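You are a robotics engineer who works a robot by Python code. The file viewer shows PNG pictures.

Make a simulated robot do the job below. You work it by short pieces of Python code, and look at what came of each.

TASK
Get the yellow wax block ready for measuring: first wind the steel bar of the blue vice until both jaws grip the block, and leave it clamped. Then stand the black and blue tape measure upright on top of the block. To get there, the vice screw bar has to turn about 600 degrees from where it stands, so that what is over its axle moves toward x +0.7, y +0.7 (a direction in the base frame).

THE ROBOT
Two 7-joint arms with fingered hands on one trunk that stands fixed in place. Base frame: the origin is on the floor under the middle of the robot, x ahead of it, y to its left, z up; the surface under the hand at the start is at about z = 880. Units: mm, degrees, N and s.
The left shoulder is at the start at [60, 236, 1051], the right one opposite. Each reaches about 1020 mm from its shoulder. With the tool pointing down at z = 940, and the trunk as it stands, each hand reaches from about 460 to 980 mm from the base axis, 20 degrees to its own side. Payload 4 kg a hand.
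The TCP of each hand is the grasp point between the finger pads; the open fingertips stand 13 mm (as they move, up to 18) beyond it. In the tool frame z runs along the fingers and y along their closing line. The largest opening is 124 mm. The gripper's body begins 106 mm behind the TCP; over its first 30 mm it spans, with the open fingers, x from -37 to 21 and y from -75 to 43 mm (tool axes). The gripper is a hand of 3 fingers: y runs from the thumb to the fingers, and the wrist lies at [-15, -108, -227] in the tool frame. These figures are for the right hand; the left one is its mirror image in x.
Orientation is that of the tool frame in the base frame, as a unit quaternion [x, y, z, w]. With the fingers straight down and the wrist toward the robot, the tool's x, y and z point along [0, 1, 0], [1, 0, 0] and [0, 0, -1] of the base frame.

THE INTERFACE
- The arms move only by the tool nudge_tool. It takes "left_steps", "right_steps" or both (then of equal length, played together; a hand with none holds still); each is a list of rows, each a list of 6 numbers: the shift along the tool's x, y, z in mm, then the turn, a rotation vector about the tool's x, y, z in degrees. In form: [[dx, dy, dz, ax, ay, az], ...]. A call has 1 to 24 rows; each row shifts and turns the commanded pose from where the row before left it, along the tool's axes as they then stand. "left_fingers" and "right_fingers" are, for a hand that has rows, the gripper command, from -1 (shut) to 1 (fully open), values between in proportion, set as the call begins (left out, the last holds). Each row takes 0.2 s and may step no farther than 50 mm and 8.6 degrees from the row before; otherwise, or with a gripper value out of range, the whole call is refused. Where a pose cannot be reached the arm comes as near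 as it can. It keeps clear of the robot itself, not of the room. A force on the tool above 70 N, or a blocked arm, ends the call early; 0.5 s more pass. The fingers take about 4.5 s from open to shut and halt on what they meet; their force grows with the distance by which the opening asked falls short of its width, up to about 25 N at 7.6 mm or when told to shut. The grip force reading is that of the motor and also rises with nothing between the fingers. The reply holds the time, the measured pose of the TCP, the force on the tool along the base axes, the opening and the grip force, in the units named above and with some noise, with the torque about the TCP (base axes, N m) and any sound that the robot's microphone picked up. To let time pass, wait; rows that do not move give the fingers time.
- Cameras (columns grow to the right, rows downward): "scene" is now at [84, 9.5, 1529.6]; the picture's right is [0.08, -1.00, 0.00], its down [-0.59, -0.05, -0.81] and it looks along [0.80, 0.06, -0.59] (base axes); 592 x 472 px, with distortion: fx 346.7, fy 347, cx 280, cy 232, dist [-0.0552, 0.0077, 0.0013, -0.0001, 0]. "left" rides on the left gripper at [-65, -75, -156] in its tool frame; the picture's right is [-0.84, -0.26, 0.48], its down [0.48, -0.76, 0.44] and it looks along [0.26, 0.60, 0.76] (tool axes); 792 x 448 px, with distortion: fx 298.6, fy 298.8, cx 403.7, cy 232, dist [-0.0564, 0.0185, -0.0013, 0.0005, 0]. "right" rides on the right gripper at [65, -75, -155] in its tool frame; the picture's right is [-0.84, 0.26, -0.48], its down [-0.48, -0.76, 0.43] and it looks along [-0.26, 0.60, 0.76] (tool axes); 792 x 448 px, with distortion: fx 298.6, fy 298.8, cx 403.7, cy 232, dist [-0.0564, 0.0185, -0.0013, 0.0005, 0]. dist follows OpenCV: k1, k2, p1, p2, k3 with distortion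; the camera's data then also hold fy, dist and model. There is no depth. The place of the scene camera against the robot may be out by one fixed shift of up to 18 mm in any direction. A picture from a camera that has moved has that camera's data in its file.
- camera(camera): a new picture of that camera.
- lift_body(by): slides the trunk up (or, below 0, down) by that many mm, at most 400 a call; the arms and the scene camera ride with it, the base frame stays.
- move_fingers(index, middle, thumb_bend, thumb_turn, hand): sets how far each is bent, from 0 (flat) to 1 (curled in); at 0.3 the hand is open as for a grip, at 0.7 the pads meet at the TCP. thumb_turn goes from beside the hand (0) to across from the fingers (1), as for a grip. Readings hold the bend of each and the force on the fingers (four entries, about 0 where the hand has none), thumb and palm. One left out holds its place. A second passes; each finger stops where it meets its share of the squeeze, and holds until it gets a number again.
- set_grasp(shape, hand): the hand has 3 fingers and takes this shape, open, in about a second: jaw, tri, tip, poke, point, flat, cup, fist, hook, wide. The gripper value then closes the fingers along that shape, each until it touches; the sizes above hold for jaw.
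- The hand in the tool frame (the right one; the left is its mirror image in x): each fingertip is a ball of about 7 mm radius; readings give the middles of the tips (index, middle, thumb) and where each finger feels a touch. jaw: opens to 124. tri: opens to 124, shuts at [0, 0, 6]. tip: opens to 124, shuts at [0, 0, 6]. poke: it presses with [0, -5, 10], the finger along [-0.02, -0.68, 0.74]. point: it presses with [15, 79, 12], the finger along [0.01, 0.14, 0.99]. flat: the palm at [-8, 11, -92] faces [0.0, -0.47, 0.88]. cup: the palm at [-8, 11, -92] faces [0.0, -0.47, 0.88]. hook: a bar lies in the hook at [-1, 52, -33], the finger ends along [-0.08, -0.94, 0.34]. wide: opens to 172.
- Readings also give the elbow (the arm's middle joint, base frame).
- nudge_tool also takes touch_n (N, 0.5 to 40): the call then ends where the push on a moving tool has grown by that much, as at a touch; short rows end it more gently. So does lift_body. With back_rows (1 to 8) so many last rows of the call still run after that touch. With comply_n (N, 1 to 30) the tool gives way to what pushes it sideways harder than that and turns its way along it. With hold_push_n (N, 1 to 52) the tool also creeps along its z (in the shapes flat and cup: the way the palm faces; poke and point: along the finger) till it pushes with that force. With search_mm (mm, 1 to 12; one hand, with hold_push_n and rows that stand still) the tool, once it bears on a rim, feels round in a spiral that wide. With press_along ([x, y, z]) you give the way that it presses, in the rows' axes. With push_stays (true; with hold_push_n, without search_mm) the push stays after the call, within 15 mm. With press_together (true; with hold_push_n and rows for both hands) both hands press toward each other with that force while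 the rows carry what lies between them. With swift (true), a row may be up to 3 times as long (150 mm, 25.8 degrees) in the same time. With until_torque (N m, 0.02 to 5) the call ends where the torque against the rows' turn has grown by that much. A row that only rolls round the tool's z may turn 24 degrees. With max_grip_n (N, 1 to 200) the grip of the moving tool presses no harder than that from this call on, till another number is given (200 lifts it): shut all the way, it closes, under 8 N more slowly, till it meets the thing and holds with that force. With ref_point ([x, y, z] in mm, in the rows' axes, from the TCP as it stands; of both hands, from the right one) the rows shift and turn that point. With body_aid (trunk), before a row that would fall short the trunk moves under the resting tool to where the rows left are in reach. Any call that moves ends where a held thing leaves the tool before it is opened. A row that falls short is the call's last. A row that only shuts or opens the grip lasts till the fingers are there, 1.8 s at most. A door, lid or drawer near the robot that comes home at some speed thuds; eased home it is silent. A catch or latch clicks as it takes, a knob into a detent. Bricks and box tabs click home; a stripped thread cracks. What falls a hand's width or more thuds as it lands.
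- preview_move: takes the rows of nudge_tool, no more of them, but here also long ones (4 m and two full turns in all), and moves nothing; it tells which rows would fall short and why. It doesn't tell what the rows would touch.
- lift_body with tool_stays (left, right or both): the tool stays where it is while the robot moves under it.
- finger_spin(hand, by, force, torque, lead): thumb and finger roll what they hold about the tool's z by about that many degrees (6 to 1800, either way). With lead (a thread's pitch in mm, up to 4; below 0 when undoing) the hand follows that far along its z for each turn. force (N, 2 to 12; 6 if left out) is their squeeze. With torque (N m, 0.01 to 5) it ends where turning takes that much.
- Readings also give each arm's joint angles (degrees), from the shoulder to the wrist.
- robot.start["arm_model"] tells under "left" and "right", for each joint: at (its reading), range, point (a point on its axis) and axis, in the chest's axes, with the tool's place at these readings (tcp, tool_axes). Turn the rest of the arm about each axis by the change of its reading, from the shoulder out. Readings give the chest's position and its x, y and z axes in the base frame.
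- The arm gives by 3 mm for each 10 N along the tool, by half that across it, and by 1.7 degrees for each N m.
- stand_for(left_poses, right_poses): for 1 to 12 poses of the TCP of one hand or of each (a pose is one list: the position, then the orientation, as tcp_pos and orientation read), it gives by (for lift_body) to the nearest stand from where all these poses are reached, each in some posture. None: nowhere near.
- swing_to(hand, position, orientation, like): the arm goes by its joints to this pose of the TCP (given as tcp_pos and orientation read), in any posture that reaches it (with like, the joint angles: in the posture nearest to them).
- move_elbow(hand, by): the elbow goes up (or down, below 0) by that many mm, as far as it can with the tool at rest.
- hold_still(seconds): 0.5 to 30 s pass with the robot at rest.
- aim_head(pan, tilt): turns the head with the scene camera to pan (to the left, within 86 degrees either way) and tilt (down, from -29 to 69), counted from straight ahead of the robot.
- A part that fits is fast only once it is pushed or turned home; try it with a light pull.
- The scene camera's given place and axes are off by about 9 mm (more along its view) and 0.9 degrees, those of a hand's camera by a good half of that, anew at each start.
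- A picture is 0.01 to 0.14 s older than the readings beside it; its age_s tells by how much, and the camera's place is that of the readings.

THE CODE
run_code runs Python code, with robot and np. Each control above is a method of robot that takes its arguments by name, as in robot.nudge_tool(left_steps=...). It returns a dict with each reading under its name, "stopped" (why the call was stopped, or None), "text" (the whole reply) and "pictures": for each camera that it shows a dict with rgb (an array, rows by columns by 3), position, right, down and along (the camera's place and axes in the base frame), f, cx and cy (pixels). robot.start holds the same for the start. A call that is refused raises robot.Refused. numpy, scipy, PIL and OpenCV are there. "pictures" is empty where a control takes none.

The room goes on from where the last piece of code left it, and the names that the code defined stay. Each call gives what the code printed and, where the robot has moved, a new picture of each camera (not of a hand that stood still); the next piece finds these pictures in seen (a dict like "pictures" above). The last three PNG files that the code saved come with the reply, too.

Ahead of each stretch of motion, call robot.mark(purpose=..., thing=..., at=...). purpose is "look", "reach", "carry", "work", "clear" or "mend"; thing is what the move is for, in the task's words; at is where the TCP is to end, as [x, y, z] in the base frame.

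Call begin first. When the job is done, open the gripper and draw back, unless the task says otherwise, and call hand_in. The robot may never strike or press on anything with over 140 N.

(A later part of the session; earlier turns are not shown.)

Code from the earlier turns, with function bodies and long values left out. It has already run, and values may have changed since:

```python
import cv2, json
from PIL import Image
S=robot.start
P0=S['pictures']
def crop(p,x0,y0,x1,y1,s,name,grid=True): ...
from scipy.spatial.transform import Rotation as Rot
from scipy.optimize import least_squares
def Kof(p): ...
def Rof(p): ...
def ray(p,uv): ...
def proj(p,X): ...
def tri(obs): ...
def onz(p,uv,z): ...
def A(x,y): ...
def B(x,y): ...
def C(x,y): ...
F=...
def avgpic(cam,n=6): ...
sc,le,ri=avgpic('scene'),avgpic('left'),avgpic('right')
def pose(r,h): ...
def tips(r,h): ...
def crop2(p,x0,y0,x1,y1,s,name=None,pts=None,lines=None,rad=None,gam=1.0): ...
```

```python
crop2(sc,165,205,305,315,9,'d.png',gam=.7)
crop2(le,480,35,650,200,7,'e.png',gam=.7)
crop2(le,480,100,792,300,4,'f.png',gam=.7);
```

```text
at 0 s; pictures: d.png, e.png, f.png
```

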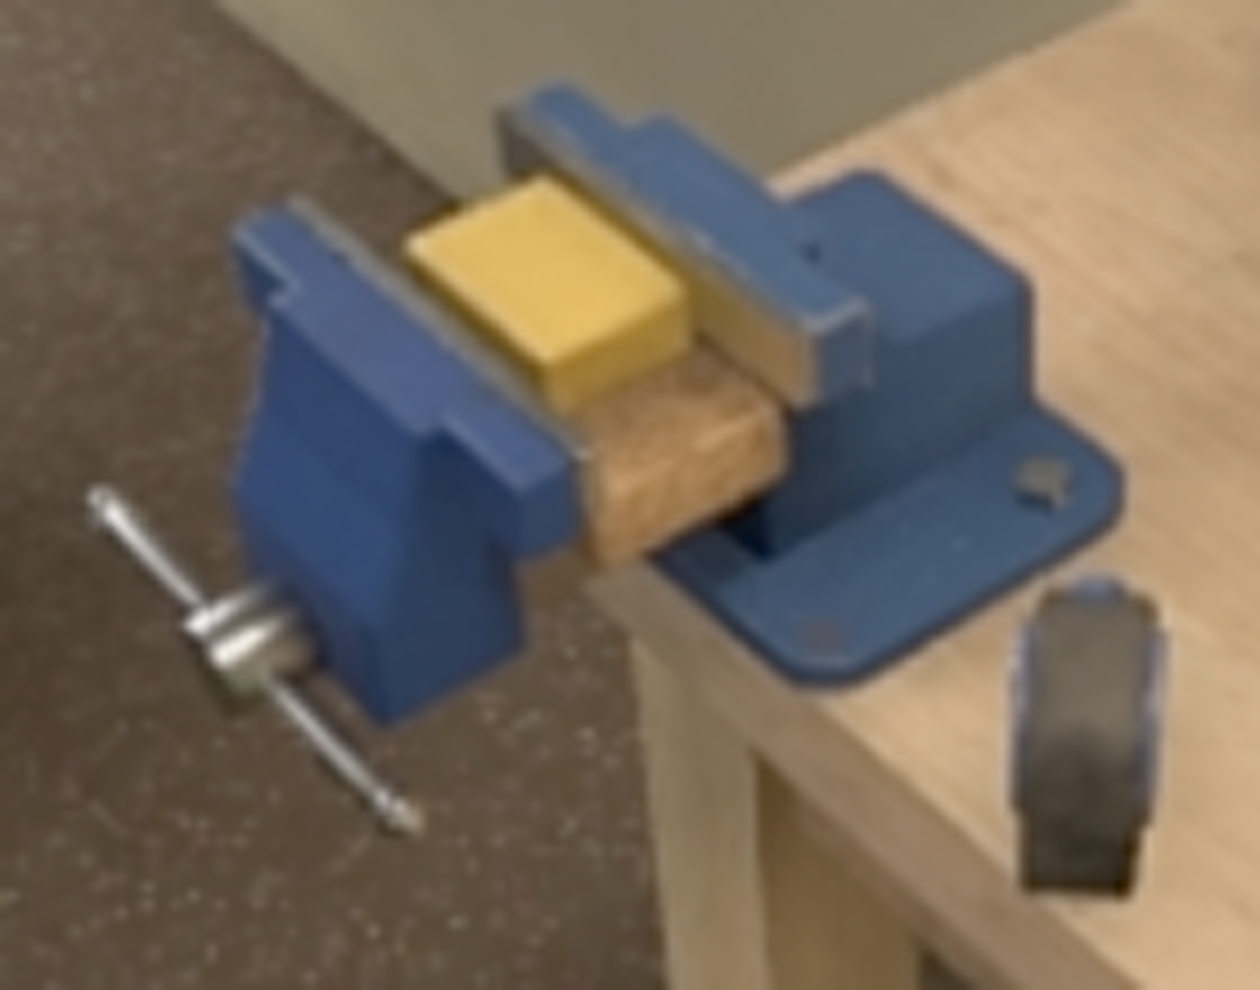

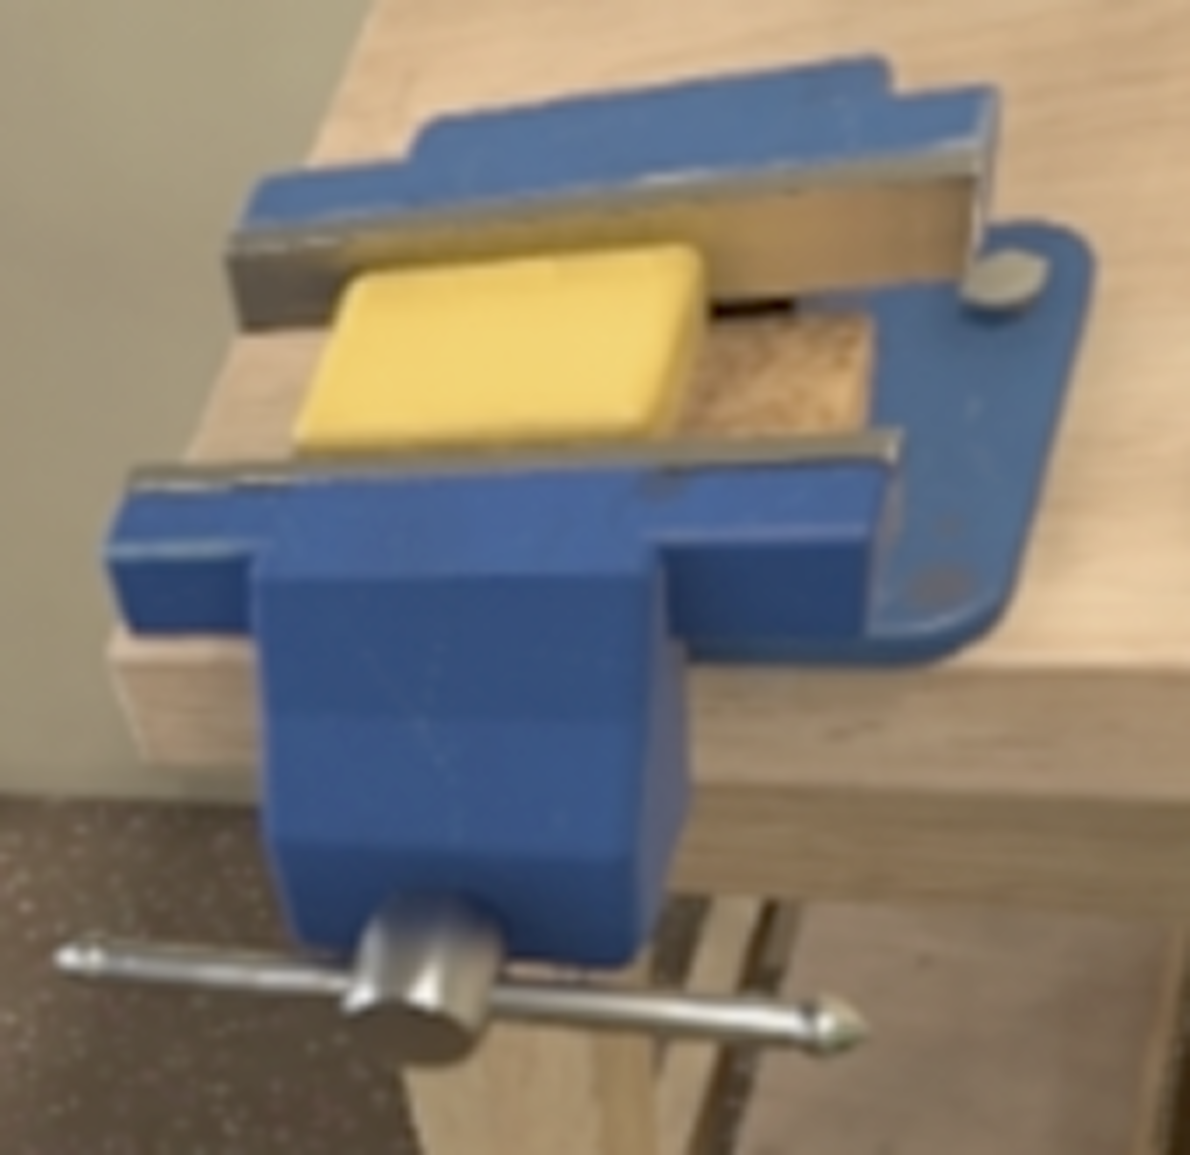

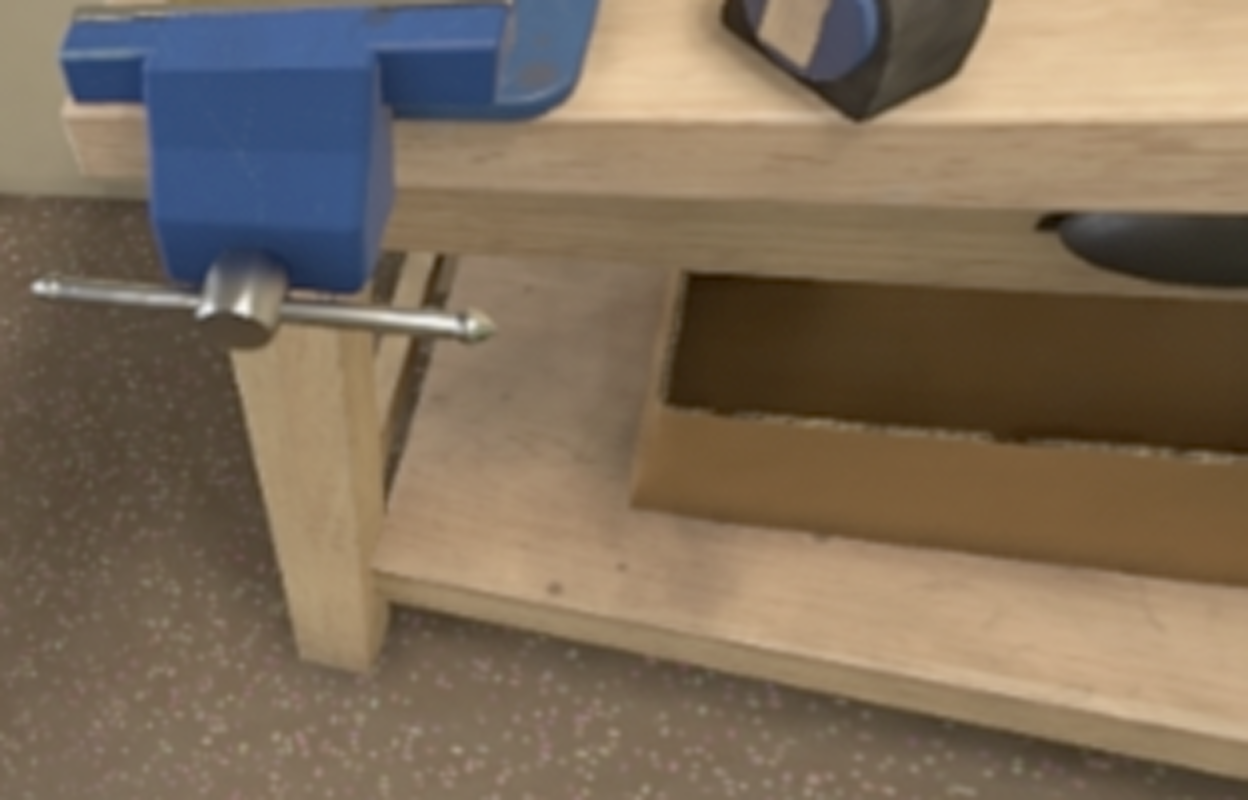

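```python
def Z(x0,y0,s,ox=0,oy=0): return lambda x,y:(x0+(x-ox)/s-.5,y0+(y-oy)/s-.5)
Sb=Z(230,170,5);Rc=Z(260,140,4);Sd=Z(165,205,9);Le=Z(480,35,7);Lf=Z(480,100,4)
OB={ 'barA':[('s',Sd(103,503)),('l',Le(84,958))],
'barB':[('s',Sd(397,812)),('l',Le(832,1026))],
'fixjaw_near':[('s',Sd(808,335)),('l',Le(977,174)),('r',C(562,542))],
'fixjaw_far':[('s',Sd(496,112)),('l',Le(226,254)),('r',C(477,90))],
'movjaw_near':[('s',Sd(596,450)),('l',Le(901,429)),('r',C(201,612))],
'movjaw_far':[('s',Sd(300,196)),('l',Le(132,468)),('r',C(144,94))],
'movjaw_front_near':[('s',Sd(520,489)),('l',Le(872,530)),('r',C(33,640))],
'blk_mov_far':[('s',Sd(405,243)),('l',Le(294,440)),('r',C(249,206))],
'blk_mov_near':[('s',Sd(549,366)),('l',Le(643,425)),('r',C(281,434))],
'blk_fix_near':[('s',Sd(688,292)),('l',Le(693,243)),('r',C(525,398))],
'blk_fix_far':[('s',Sd(545,175)),('l',Le(352,275)),('r',C(487,190))],
'bolt':[('s',Sd(1044,476)),('l',Le(1005,277)),('r',C(927,567))],
'spot':[('s',Sd(822,635)),('l',Le(944,585)),('r',C(645,652))],
'button':[('s',Sd(1098,590)),('l',B(870,158)),('r',C(826,797))],
'plug':[('s',Z(110,50,8,640,480)(960,695)),('l',Z(205,10,8,0,480)(307,733))],
'card1':[('s',Sb(613,563)),('r',Rc(262,900))],
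'card2':[('s',Sb(523,646)),('r',Rc(67,1012))],
'T':[('s',Sb(558,271)),('r',Rc(441,411))],
'lcd1':[('s',Sb(443,225)),('r',Rc(352,262))],
'lcd2':[('s',Sb(538,249)),('r',Rc(443,365))],
'pad1':[('s',Sb(703,343)),('r',Rc(542,590))],
'pad2':[('s',Sb(762,298)),('r',Rc(640,550))],
'dot':[('s',Sb(1127,564)),('r',Rc(808,1078))],
'shelfdot1':[('s',Sb(270,1130)),('l',Lf(554,588))],
'shelfdot2':[('s',Sb(335,1142)),('l',Lf(622,567))],
'shelfc':[('s',Sb(150,1018)),('l',Lf(374,570))],
'leg':[('s',Sb(140,1170)),('l',Lf(368,673))],
'leg2':[('s',Sb(92,1118)),('l',Lf(301,658))],
'facebot':[('s',Sd(385,728)),('l',Le(640,966))],
'facetop':[('s',Sd(378,625)),('l',Le(642,852))],
'facetop2':[('s',Sd(230,490)),('l',Le(265,842))],
'tapec1':[('s',Sd(1021,890)),('l',B(899,403))],
'tapec2':[('s',Sd(1134,895)),('l',B(997,357))],
}
tr,tl=tips(S,'right'),tips(S,'left')
CP=[('s',tr[0],(340.4,150.75)),('s',tr[2],(351.4,182)),('s',tl[0],(58.25,225.5)),('s',tl[1],(49.9,225.75)),
('l',tl[0],(382.25,220.1)),('l',tl[1],(363.5,231)),('r',tr[0],(407.6,217.6)),('r',tr[1],(427.6,228.5))]
base={'s':sc,'l':le,'r':ri}
def corr(p,c):
    q=dict(p);R=Rof(p);u,_,vt=np.linalg.svd(R);R=u@vt
    q['position']=p['position']+R@c[:3];R2=R@Rot.from_rotvec(np.radians(c[3:])).as_matrix()
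    q['right'],q['down'],q['along']=R2.T;return q
names=list(OB)
x0=np.r_[np.zeros(18),np.concatenate([tri([(base[c],uv) for c,uv in OB[n]])[0] for n in names])]
def res(x):
    cs={k:corr(base[k],x[6*i:6*i+6]) for i,k in enumerate('slr')};X=dict(zip(names,x[18:].reshape(-1,3)))
    r=[x[:3]/12,x[3:6]/.7,x[6:9]/4,x[9:12]/.45,x[12:15]/4,x[15:18]/.45]
    for n in names:
        for c,uv in OB[n]: r.append((proj(cs[c],X[n])[0]-uv)/.5)
    for c,Y,uv in CP: r.append((proj(cs[c],Y)[0]-uv)/(.8 if c=='s' else 1.5))
    zs=np.array([X[n][2] for n in('fixjaw_near','fixjaw_far','movjaw_near','movjaw_far')]);r.append((zs-zs.mean())/.5)
    zs=np.array([X[n][2] for n in('card1','card2','dot','tapec1')]);r.append((zs-zs.mean())/.7)
    r.append(np.array([X['leg'][2],X['leg2'][2]])/3)
    return np.concatenate(r)
sol=least_squares(res,x0,loss='soft_l1');x=sol.x
print(x[:18].reshape(3,6),np.sqrt(np.mean(sol.fun**2)),np.abs(sol.fun).max())
CAL=dict(zip(('scene','left','right'),x[:18].reshape(3,6)));X=dict(zip(names,x[18:].reshape(-1,3)))
w=X['fixjaw_far']-X['fixjaw_near']+X['movjaw_far']-X['movjaw_near'];w[2]=0;w/=np.linalg.norm(w)
up=np.array([0,0,1.]);a=np.cross(w,up);hub=(X['barA']+X['barB'])/2
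print('w',w,'a',a,'hub',hub)
for n in names: print(n,X[n],np.array([a,w,up])@(X[n]-hub))
for c,Y,uv in CP: print(c,proj(corr(base[c],x[6*'slr'.index(c):][:6]),Y)[0]-uv)
```

```text
[[ 0.686 10.22   2.487 -1.008  0.698  0.455]
 [ 8.419 -2.61   1.142 -0.081  0.278  0.04 ]
 [ 1.359  0.156  4.494  0.079  0.152 -0.182]] 0.47726677795950534 2.581697237405308
w [0.711 0.703 0.   ] a [ 0.703 -0.711  0.   ] hub [662.17  256.959 929.966]
barA [715.847 311.138 931.026] [-0.75  76.262  1.06 ]
barB [608.494 202.781 928.906] [  0.75  -76.262  -1.06 ]
fixjaw_near [ 708.895  109.743 1005.24 ] [137.503 -70.348  75.274]
fixjaw_far [ 809.641  209.655 1005.409] [137.358  71.54   75.443]
movjaw_near [ 664.406  154.506 1005.216] [ 74.393 -70.48   75.25 ]
movjaw_far [ 765.93   254.779 1005.246] [74.538 72.214 75.28 ]
movjaw_front_near [ 648.71   171.025 1005.116] [ 51.61  -70.017  75.15 ]
blk_mov_far [754.209 224.261 997.701] [87.984 42.416 67.735]
blk_mov_near [706.579 176.895 996.666] [ 88.145 -24.756  66.7  ]
blk_fix_near [740.006 144.29  997.634] [134.833 -23.933  67.668]
blk_fix_far [787.82  191.508 998.28 ] [134.907  43.266  68.314]
bolt [775.488  48.714 903.535] [227.724 -65.946 -26.431]
spot [712.152 107.137 895.859] [141.646 -69.865 -34.107]
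button [687.046  28.398 943.596] [ 179.95  -143.097   13.63 ]
plug [2438.947 1017.464  973.303] [ 709.315 1797.825   43.337]
card1 [ 713.25  -138.496  883.857] [ 317.005 -241.872  -46.109]
card2 [655.204 -88.858 883.77 ] [ 240.892 -248.212  -46.196]
T [ 935.396 -124.884  906.947] [463.595 -74.405 -23.019]
lcd1 [991.585 -56.575 899.134] [454.57   13.582 -30.832]
lcd2 [ 960.007 -116.681  905.649] [475.077 -51.142 -24.317]
pad1 [ 880.788 -204.74   898.402] [ 481.941 -169.392  -31.564]
pad2 [ 924.683 -246.95   900.532] [ 542.819 -167.885  -29.434]
dot [ 729.284 -405.361  883.683] [ 517.96  -418.198  -46.283]
shelfdot1 [735.186  32.9   246.631] [ 210.615 -105.715 -683.335]
shelfdot2 [726.031 -15.755 250.566] [ 238.756 -146.448 -679.4  ]
shelfc [820.985 134.304 242.884] [ 198.894   26.598 -687.082]
leg [818.215 150.789  -0.158] [ 185.229   36.226 -930.124]
leg2 [863.172 198.626   0.106] [ 182.853  101.829 -929.86 ]
facebot [649.822 216.92  915.742] [ 19.772 -36.942 -14.224]
facetop [650.294 214.511 952.019] [ 21.816 -38.301  22.053]
facetop2 [703.237 268.19  949.453] [20.906 37.089 19.487]
tapec1 [632.596  46.43  883.652] [ 128.832 -169.114  -46.313]
tapec2 [630.726  16.383 883.925] [ 148.873 -191.579  -46.041]
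s [0.022 0.379]
s [ 0.112 -0.026]
s [0.472 0.399]
s [-0.173 -0.094]
l [-0.233 -0.4  ]
l [ 0.169 -0.042]
r [0.277 0.004]
r [-0.25  -0.262]
at 0 s; pictures: none, as the robot has not moved
```

```python
from scipy.spatial.transform import Slerp
from scipy.interpolate import CubicSpline
def cal(p,cam): return corr(p,CAL[cam])
scC,leC,riC=cal(sc,'scene'),cal(le,'left'),cal(ri,'right')
V=np.array([a,w,up])
def rows_of(p,R,poses):
    out=[]
    for q,Q in poses:
        out.append(np.r_[R.T@(q-p),np.degrees(Rot.from_matrix(R.T@Q).as_rotvec())].tolist());p,R=q,Q
    return out
def crankR(phi,roll):
    s,c=np.sin(np.radians(phi)),np.cos(np.radians(phi))
    y=w*c+a*s;z=a*c-w*s;R=np.array([np.cross(y,z),y,z]).T
    return Rot.from_rotvec(a*np.radians(roll)).as_matrix()@R
TIP=np.array([-15,78,5.])
def circ(th,r,d): t=np.radians(th);return hub+r*(-w*np.cos(t)+up*np.sin(t))+a*d
p0,R0=pose(S,'left')
for roll in(-30,0,30,60):
    Rk=crankR(25,roll)
    ps=[(circ(-25,58,-50)-Rk@TIP,Rk)]+[(circ(t,58,9+t/45)-Rk@TIP,Rk) for t in range(-25,660,32)]
    r=robot.preview_move(left_steps=rows_of(p0,R0,ps))
    print(roll,Rk[:,1],np.degrees(Rot.from_matrix(R0.T@Rk).magnitude()),r['text'])
AM=S['arm_model']['left']
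def fk(q):
    R=np.eye(3);t=np.zeros(3);pts=[]
    for i in range(7):
        P=np.array(AM['point'][i]);ax=np.array(AM['axis'][i]);pts.append(R@P+t)
        Ri=Rot.from_rotvec(ax/np.linalg.norm(ax)*np.radians(q[i]-AM['at'][i])).as_matrix()
        t=R@(P-Ri@P)+t;R=R@Ri
    c=np.array(S['chest position'])
    return R@np.array(AM['tcp'])+t+c,R@np.array(AM['tool_axes']).T,np.array(pts)+c
def ik(q,p,R):
    def f(x):
        P,Q,_=fk(x);return np.r_[P-p,np.degrees(Rot.from_matrix(R.T@Q).as_rotvec())*5,(x-q)*.05]
    return least_squares(f,q).x
for roll in(-30,0,30,60):
    Rk=crankR(25,roll);q=np.array(AM['at']);sl=Slerp([0,1],Rot.from_matrix([R0,Rk]));pe=circ(-25,58,-50)-Rk@TIP
    for s in np.linspace(0,1,10): q=ik(q,p0+(pe-p0)*s,sl(s).as_matrix())
    qs=[]
    for t in range(-25,340,40): q=ik(q,circ(t,58,9)-Rk@TIP,Rk);qs.append(q)
    print(roll,np.min(qs,0).round(),np.max(qs,0).round(),fk(q)[2][[3,5]].round().tolist())
```

```text
-30 [ 0.855  0.252 -0.453] 110.72195956251811 every row is in reach
left fingertips at the last pose, as now bent (base frame): [[657.0, 222.0, 874.0], [651.0, 216.0, 860.0], [535.0, 187.0, 929.0]]
0 [0.941 0.337 0.   ] 91.70499466933282 every row is in reach
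left fingertips at the last pose, as now bent (base frame): [[658.0, 224.0, 869.0], [658.0, 224.0, 852.0], [527.0, 180.0, 861.0]]
30 [0.855 0.252 0.453] 78.00002576192045 every row is in reach
left fingertips at the last pose, as now bent (base frame): [[662.0, 227.0, 866.0], [668.0, 233.0, 852.0], [546.0, 198.0, 797.0]]
60 [0.619 0.018 0.785] 72.81376733668982 every row is in reach
left fingertips at the last pose, as now bent (base frame): [[666.0, 231.0, 866.0], [676.0, 241.0, 858.0], [584.0, 236.0, 755.0]]
-30 [ 22.  28.  -6. 119. 110.  64. -71.] [ 27.  45.  -4. 138. 120.  73. -52.] [[315.0, 443.0, 1275.0], [374.0, 365.0, 915.0]]
0 [  20.   34.  -10.  115.  114.   75. -101.] [ 25.  51.  -8. 135. 120.  83. -84.] [[346.0, 437.0, 1241.0], [378.0, 369.0, 875.0]]
30 [  17.   40.  -15.  109.  114.   84. -128.] [  23.   56.  -13.  129.  117.   92. -111.] [[369.0, 426.0, 1215.0], [396.0, 386.0, 844.0]]
60 [  13.   44.  -22.  101.  113.   93. -151.] [  20.   60.  -20.  122.  114.  100. -134.] [[388.0, 405.0, 1201.0], [422.0, 412.0, 829.0]]
at 0 s; pictures: scene
```

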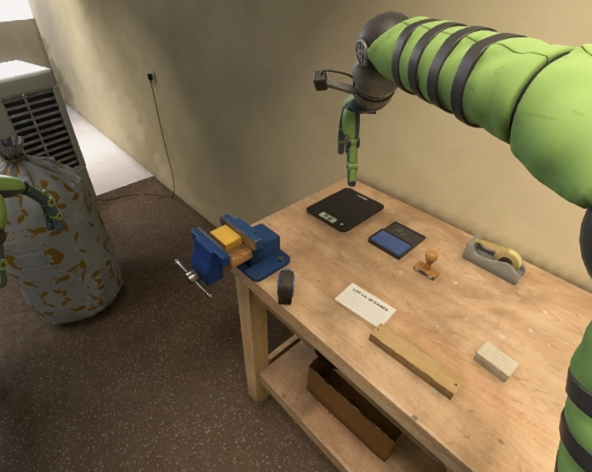

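```python
def ease(n):
    s=np.arange(1,n+1)/n;return s*s*(3-2*s)
def bez(ps,s):
    ps=[np.array(p,float) for p in ps]
    while len(ps)>1: ps=[(1-s)*p+s*q for p,q in zip(ps,ps[1:])]
    return ps[0]
def show(r,h='left'):
    print('t',r['t'],'stopped',r['stopped'],{k[len(h)+1:]:v for k,v in r.items() if k.startswith(h+'_')},{k:v for k,v in r.items() if not k.startswith(('left_','right_')) and k not in('t','stopped','text','pictures','chest axes')})
Rk=crankR(25,0);tp=circ(-25,58,-35)
robot.mark(purpose='reach',thing='steel bar of the blue vice',at=(circ(-25,58,9)-Rk@TIP).tolist())
r=robot.set_grasp(shape='point',hand='left');show(r)
TIP=np.array(r['left_fingertips'][0]);assert np.linalg.norm(TIP-[-15,78,5])<8
p0,R0=pose(r,'left');t0=p0+R0@TIP
sl=Slerp([0,1],Rot.from_matrix([R0,Rk]))
ps=[(bez([t0,tp-a*70+up*30,tp],s)-sl(s).as_matrix()@TIP,sl(s).as_matrix()) for s in ease(18)]
rows=rows_of(p0,R0,ps);print(np.linalg.norm(np.array(rows)[:,:3],axis=1).max(),np.linalg.norm(np.array(rows)[:,3:],axis=1).max())
pv=robot.preview_move(left_steps=rows)['text'];print(pv);assert pv.startswith('every')
r=robot.nudge_tool(left_steps=rows);show(r);cmd=ps[-1]
print(V@(tips(r,'left')[0]-hub),V@(tp-hub))
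```

```text
t 1.6 stopped None {'tcp_pos': [464.0, 430.3, 1174.0], 'orientation': [0.707, 0.707, -0.001, 0.0], 'contact_force': [-0.4, 0.2, -0.6], 'moment': [0.0, 0.04, 0.01], 'finger_gap': 0.0, 'gripper_force': 0.1, 'shape': 'point', 'bend': [0.24, 0.96, 1.0, 0.86], 'finger forces': [0.0, 0.1, 0.0, 0.0, 0.1, 0.1], 'fingertips': [[-14.0, 79.6, 4.1], [10.4, -12.7, -64.2], [-21.7, 53.6, -31.1]], 'joint angles': [17.5, -15.5, 2.4, 110.4, -8.0, 44.5, -18.1], 'elbow': [-7.4, 350.8, 1431.3]} {'trunk travel left (down, up)': [-414.0, 176.0], 'chest position': [0.5, -0.3, 1049.9], 'head pan, tilt': [4.3, 36.2]}
34.346310041160955 7.602962386620736
every row is in reach
left fingertips at the last pose, as now bent (base frame): [[599.0, 244.0, 906.0], [490.0, 277.0, 882.0], [563.0, 268.0, 914.0]]
t 6.4 stopped None {'tcp_pos': [524.0, 221.6, 891.7], 'orientation': [0.408, 0.578, -0.408, 0.577], 'contact_force': [-0.6, -0.2, -0.1], 'moment': [-0.02, -0.01, 0.02], 'finger_gap': 0.0, 'gripper_force': 0.1, 'shape': 'point', 'bend': [0.24, 1.0, 1.0, 0.89], 'finger forces': [0.0, 0.1, 0.0, 0.0, 0.0, 0.0], 'fingertips': [[-15.1, 77.7, 5.2], [10.5, -11.7, -71.3], [-19.1, 49.8, -29.1]], 'joint angles': [15.9, 45.9, -22.2, 134.6, 116.1, 92.6, -98.6], 'elbow': [357.3, 414.2, 1254.2]} {"left joints allow a turn about the tool's z of": [90.0, -250.0], 'trunk travel left (down, up)': [-414.0, 176.0], 'chest position': [1.3, 1.1, 1049.5], 'head pan, tilt': [4.3, 36.2]}
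[-34.27  -54.974 -23.235] [-35.    -52.566 -24.512]
at 6 s; pictures: scene, left
```

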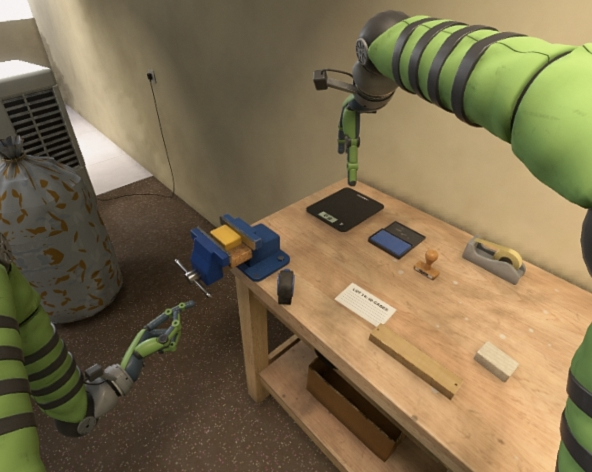

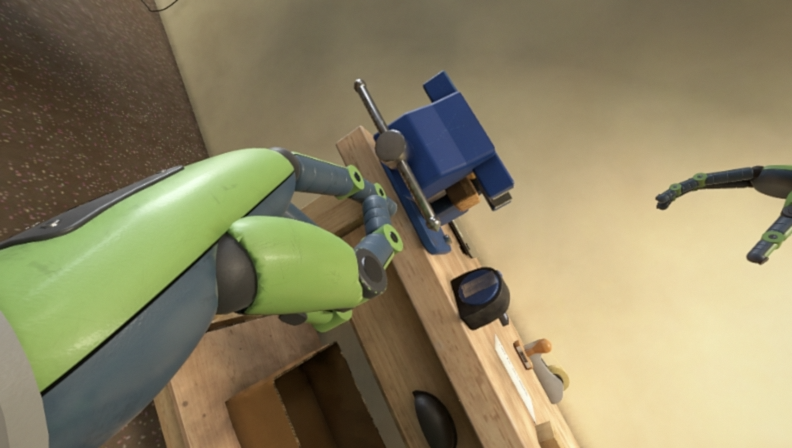

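```python
le1raw=avgpic('left');le1=cal(le1raw,'left');sc1=cal(avgpic('scene'),'scene');r1=r
pts=[X[n] for n in('barA','barB','movjaw_front_near','movjaw_near','facebot','facetop','facetop2','tapec1','tapec2','button')]+[hub]+list(tips(r,'left'))
crop2(le1,330,60,550,340,4,'a.png',pts=pts,gam=.7)
crop2(sc1,120,220,280,370,6,'b.png',pts=pts,gam=.7)
crop2(le1,430,250,530,350,9,'c.png',gam=.5)
print((tips(r,'left')-hub)@V.T, proj(le1,tips(r,'right')))
```

```text
[[ -34.27   -54.974  -23.235]
 [-141.577 -103.328  -48.674]
 [ -77.177  -65.625  -19.173]] [[661.523 198.983]
 [663.062 206.334]
 [756.31  258.051]]
at 6 s; pictures: a.png, b.png, c.png
```

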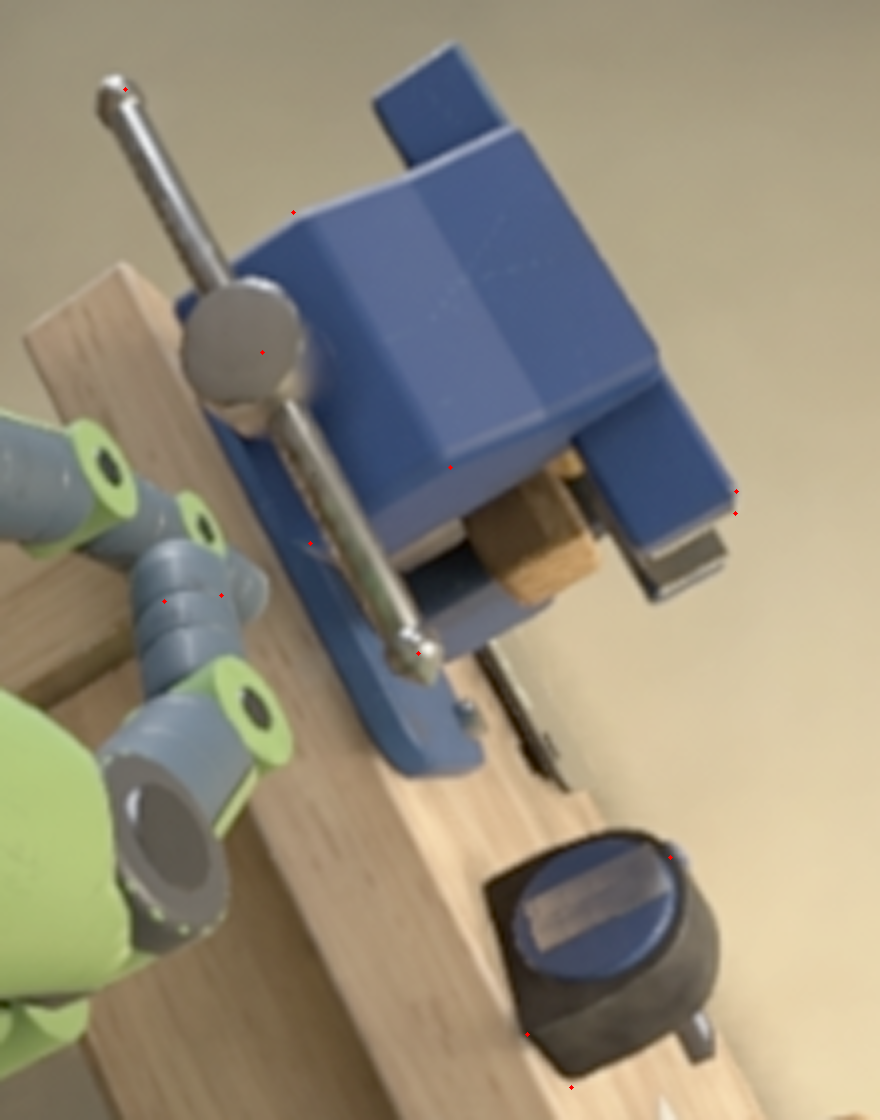

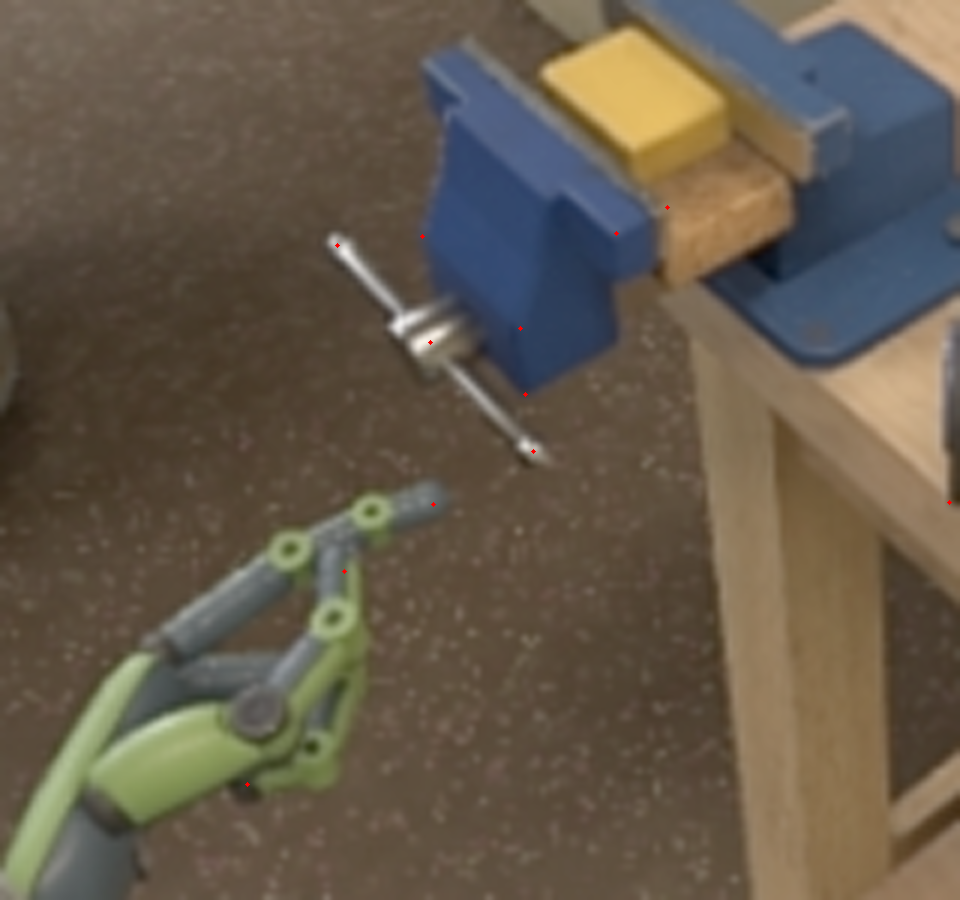

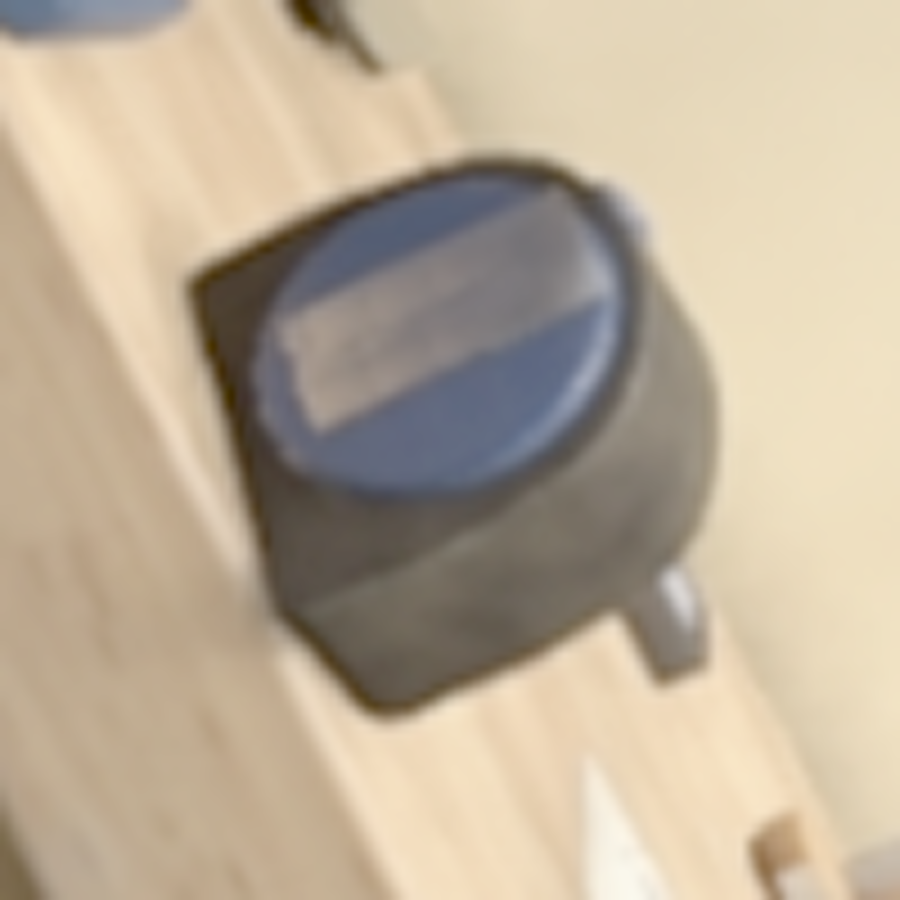

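```python
TIP=np.array([-15.1,77.7,5.2]);RAD=58;LEAD=14/600
def cpose(t): return (circ(t,RAD,11+max(t,0)*LEAD)-Rk@TIP,Rk)
def state(r):
    v=V@(tips(r,'left')[0]-hub);th=np.arctan2(v[2],-v[1]);f=V@np.array(r['left_contact_force'])
    print('tip depth %.1f radius %.1f angle %.1f | F axial %.1f tangential %.1f radial %.1f'%(v[0],np.hypot(v[1],v[2]),np.degrees(th)%360,f[0],f[1]*np.sin(th)+f[2]*np.cos(th),-f[1]*np.cos(th)+f[2]*np.sin(th)))
ps=[(circ(t,RAD,d)-Rk@TIP,Rk) for t,d in((-25,-27),(-25,-12),(-24,3),(-20,10))]+[cpose(t) for t in(-14,-8,-2,5,13,22,32,43,54,65,75,82)]
robot.mark(purpose='work',thing='steel bar of the blue vice',at=ps[-1][0].tolist())
r=robot.nudge_tool(left_steps=rows_of(*cmd,ps));cmd=ps[-1];show(r);state(r)
```

```text
t 10.1 stopped None {'tcp_pos': [592.5, 220.3, 972.7], 'orientation': [0.409, 0.578, -0.408, 0.577], 'contact_force': [-1.4, -0.9, -0.7], 'moment': [0.02, -0.01, -0.04], 'finger_gap': 0.0, 'gripper_force': 0.0, 'shape': 'point', 'bend': [0.24, 1.0, 1.0, 0.89], 'finger forces': [1.7, 0.1, 0.0, 0.0, 0.0, 0.1], 'fingertips': [[-15.5, 77.6, 5.5], [10.5, -11.7, -71.3], [-19.1, 49.8, -29.1]], 'touch': [[-15.2, 82.7, -9.4], None, None], 'joint angles': [10.1, 34.5, -19.8, 129.9, 119.5, 79.9, -86.4], 'elbow': [310.3, 394.2, 1319.1]} {"left joints allow a turn about the tool's z of": [220.0, -230.0], 'trunk travel left (down, up)': [-414.0, 176.0], 'chest position': [1.2, 1.0, 1049.6], 'head pan, tilt': [4.3, 36.2]}
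tip depth 15.2 radius 58.7 angle 82.7 | F axial -0.3 tangential -1.7 radial -0.5
at 10 s; pictures: scene, left
```

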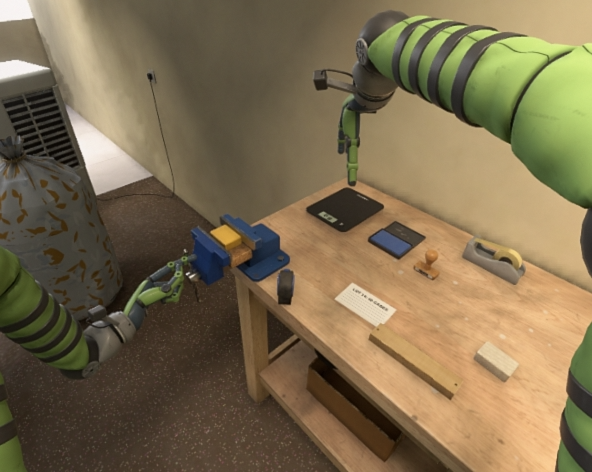

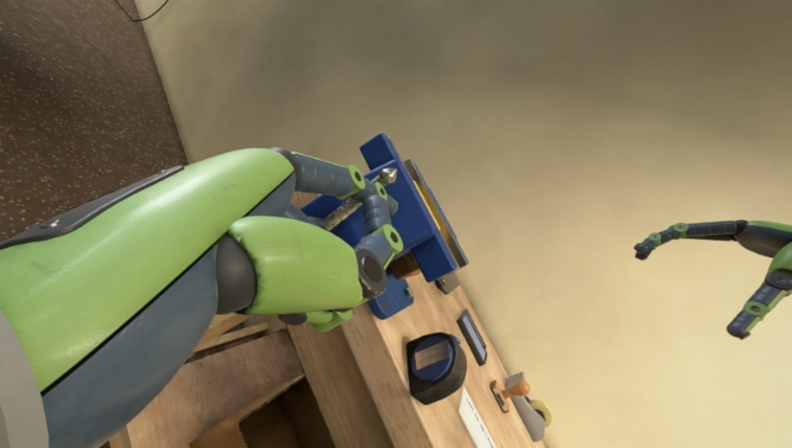

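```python
def steps(t0,t1,n):
    v=np.ones(n);v[0]=v[-1]=.45;v[1]=v[-2]=.8;return t0+(t1-t0)*np.cumsum(v)/v.sum()
ps=[cpose(t) for t in steps(82,450,24)]
robot.mark(purpose='work',thing='steel bar of the blue vice',at=ps[-1][0].tolist())
r=robot.nudge_tool(left_steps=rows_of(*cmd,ps));cmd=ps[-1];show(r);state(r)
ri2=cal(avgpic('right',3),'right')
def jawlines(ds): return [np.linspace(X['movjaw_near']+a*d,X['movjaw_far']+a*d,8) for d in ds]
Image.fromarray(np.hstack([crop2(riC,10,140,160,300,4,lines=jawlines([0])),crop2(ri2,10,140,160,300,4,lines=jawlines([0,10]))])).save('a.png')
```

```text
t 15.5 stopped None {'tcp_pos': [602.0, 220.6, 974.2], 'orientation': [0.409, 0.578, -0.408, 0.577], 'contact_force': [-1.5, -0.8, 1.8], 'moment': [0.05, -0.1, -0.01], 'finger_gap': 0.0, 'gripper_force': 0.1, 'shape': 'point', 'bend': [0.23, 1.0, 1.0, 0.89], 'finger forces': [1.3, 0.1, 0.1, 0.0, 0.0, 0.0], 'fingertips': [[-16.4, 79.3, 4.0], [10.5, -11.7, -71.3], [-19.1, 49.8, -29.1]], 'touch': [[-14.0, 82.8, -12.2], None, None], 'joint angles': [9.8, 35.0, -19.3, 128.3, 120.0, 79.0, -85.6], 'elbow': [312.5, 392.7, 1319.4]} {"left joints allow a turn about the tool's z of": [110.0, -230.0], 'trunk travel left (down, up)': [-414.0, 176.0], 'chest position': [1.2, 0.9, 1049.7], 'head pan, tilt': [4.3, 36.2]}
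tip depth 21.0 radius 60.7 angle 91.6 | F axial -0.5 tangential -1.7 radial 1.8
at 15 s; pictures: scene, left, a.png
```

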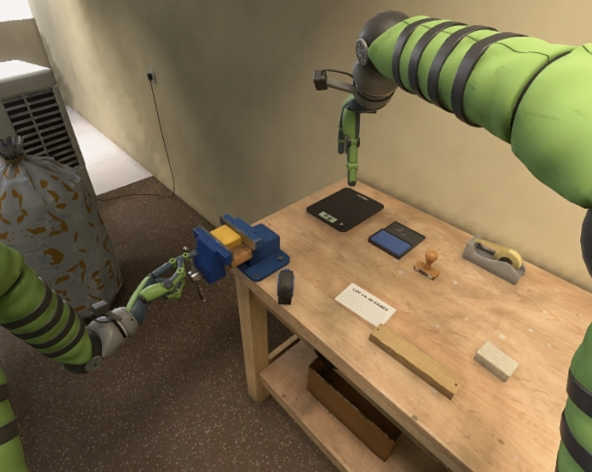

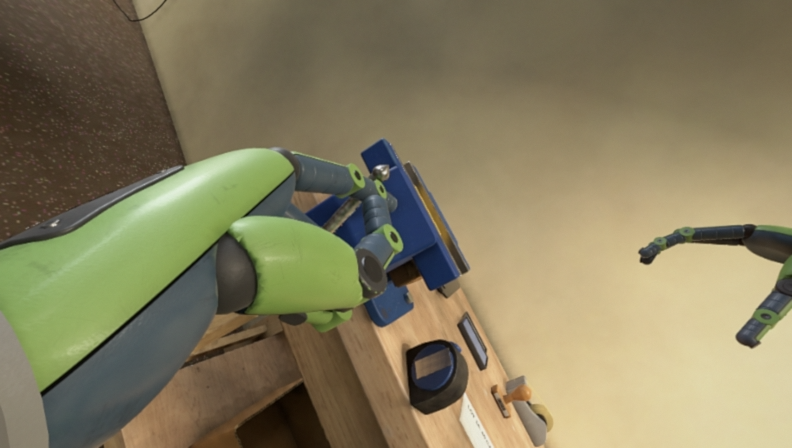

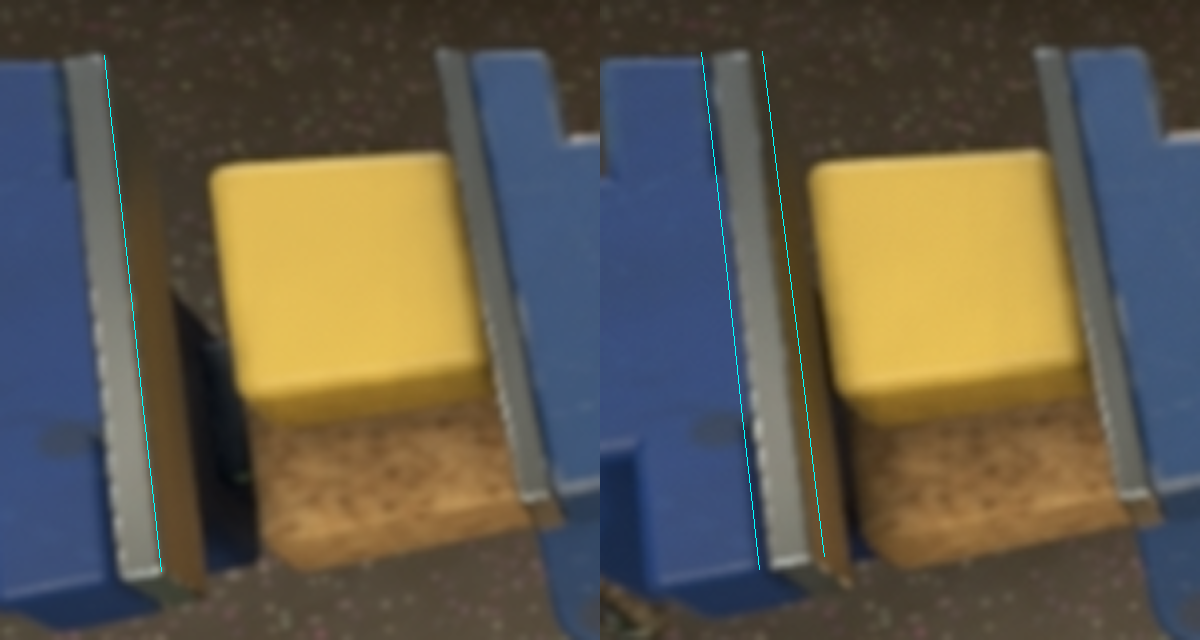

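```python
def cpose(t): return (circ(t,RAD,max(21.5,12+t/60))-Rk@TIP,Rk)
robot.mark(purpose='work',thing='steel bar of the blue vice',at=cpose(600)[0].tolist())
ps=[cpose(t) for t in steps(450,545,8)]
r=robot.nudge_tool(left_steps=rows_of(*cmd,ps));cmd=ps[-1];state(r);print(r['left_finger forces'])
if r['left_finger forces'][0]<4:
    ps=[cpose(t) for t in np.arange(550,666,5)]
    r=robot.nudge_tool(left_steps=rows_of(*cmd,ps),touch_n=5);cmd=ps[-1]
show(r);state(r)
ri3=cal(avgpic('right',3),'right')
Image.fromarray(np.hstack([crop2(ri3,10,140,160,300,4),crop2(ri3,10,140,160,300,4,lines=jawlines([0,10]))])).save('a.png')
```

```text
tip depth 20.8 radius 60.5 angle 185.5 | F axial 1.1 tangential -1.2 radial -0.2
[1.7, 0.0, 0.1, 0.0, 0.0, 0.1]
t 23.1 stopped None {'tcp_pos': [579.7, 195.3, 867.1], 'orientation': [0.407, 0.579, -0.408, 0.577], 'contact_force': [1.1, 0.7, -0.2], 'moment': [-0.07, 0.11, 0.03], 'finger_gap': 118.1, 'gripper_force': 0.1, 'shape': 'point', 'bend': [0.25, 1.0, 1.0, 0.89], 'finger forces': [1.9, 0.0, 0.1, 0.1, 0.0, 0.0], 'fingertips': [[-15.0, 76.2, 5.8], [10.5, -11.7, -71.3], [-19.1, 49.8, -29.1]], 'touch': [[-19.1, 70.9, -3.2], None, None], 'joint angles': [14.3, 51.0, -17.0, 126.7, 122.4, 88.2, -96.8], 'elbow': [378.8, 398.5, 1226.5]} {"left joints allow a turn about the tool's z of": [90.0, -240.0], 'trunk travel left (down, up)': [-414.0, 176.0], 'chest position': [1.9, 0.3, 1051.4], 'head pan, tilt': [4.3, 36.2]}
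tip depth 23.4 radius 59.7 angle 306.4 | F axial 0.3 tangential -1.1 radial -0.6
at 23 s; pictures: scene, left, a.png
```

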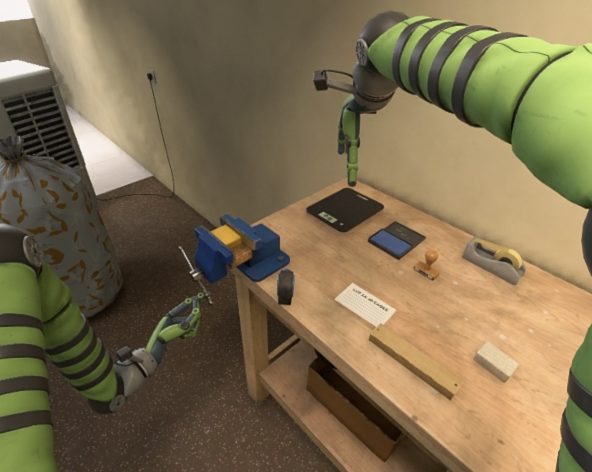

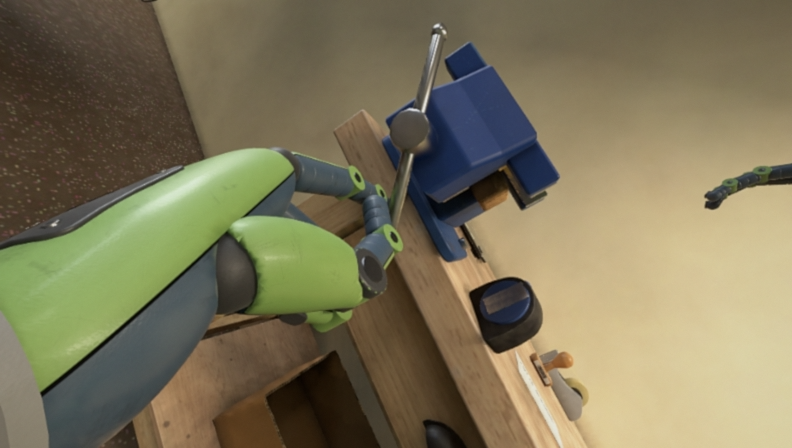

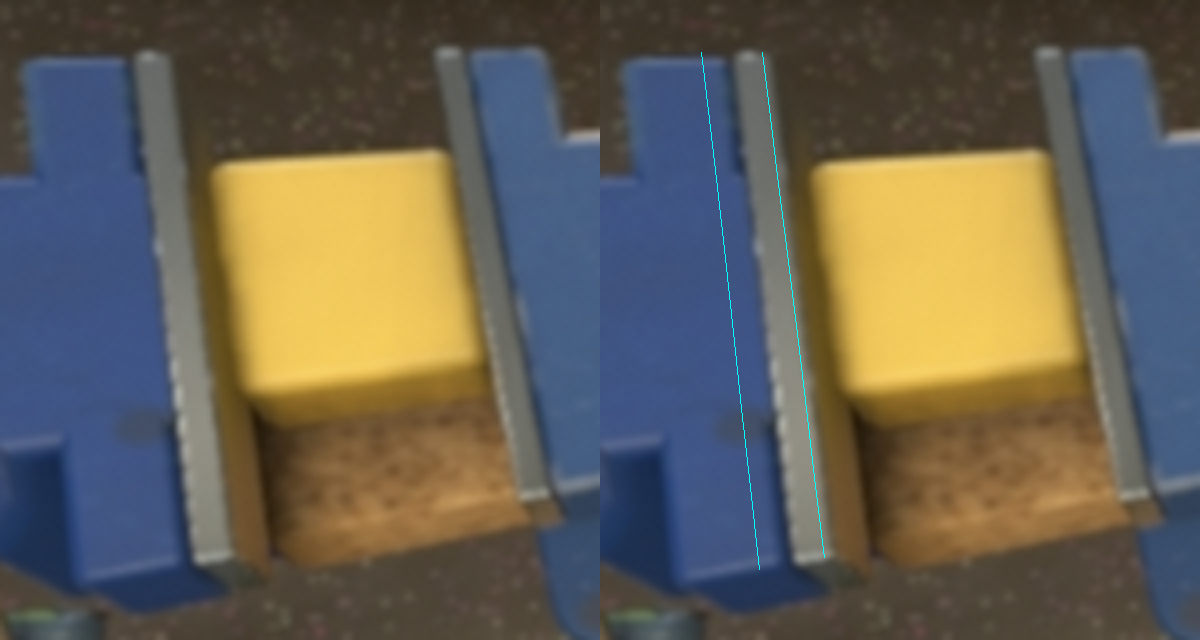

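```python
robot.mark(purpose='work',thing='steel bar of the blue vice',at=cpose(720)[0].tolist())
ps=[cpose(t) for t in np.arange(669,762,4)]
r=robot.nudge_tool(left_steps=rows_of(*cmd,ps),touch_n=5);cmd=ps[-1]
show(r);state(r)
ri4=cal(avgpic('right',3),'right')
Image.fromarray(np.hstack([crop2(ri3,10,140,160,300,4),crop2(ri4,10,140,160,300,4)])).save('a.png')
```

```text
t 27.5 stopped stopped in row 20 (left hand): the force on the tool changed by as much as was asked; the commanded pose now lies on the row's line, as far along as the tool got {'tcp_pos': [563.7, 178.3, 930.7], 'orientation': [0.407, 0.578, -0.409, 0.577], 'contact_force': [-0.1, 0.1, -1.5], 'moment': [0.02, 0.07, -0.05], 'finger_gap': 0.0, 'gripper_force': 0.1, 'shape': 'point', 'bend': [0.24, 1.0, 1.0, 0.89], 'finger forces': [1.2, 0.0, 0.0, 0.0, 0.1, 0.1], 'fingertips': [[-16.0, 78.6, 4.1], [10.5, -11.7, -71.3], [-19.1, 49.8, -29.1]], 'touch': [[-21.4, 80.2, -7.9], None, None], 'joint angles': [10.9, 41.2, -16.4, 134.4, 124.0, 84.8, -96.2], 'elbow': [344.4, 392.5, 1287.8]} {"left joints allow a turn about the tool's z of": [90.0, -240.0], 'trunk travel left (down, up)': [-414.0, 176.0], 'chest position': [1.7, 0.2, 1051.5], 'head pan, tilt': [4.3, 36.2], 'stopped in row 20 (left hand)': "the force on the tool changed by as much as was asked; the commanded pose now lies on the row's line, as far along as the tool got"}
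tip depth 23.8 radius 58.3 angle 16.4 | F axial -0.1 tangential -1.4 radial -0.4
at 28 s; pictures: scene, left, a.png
```

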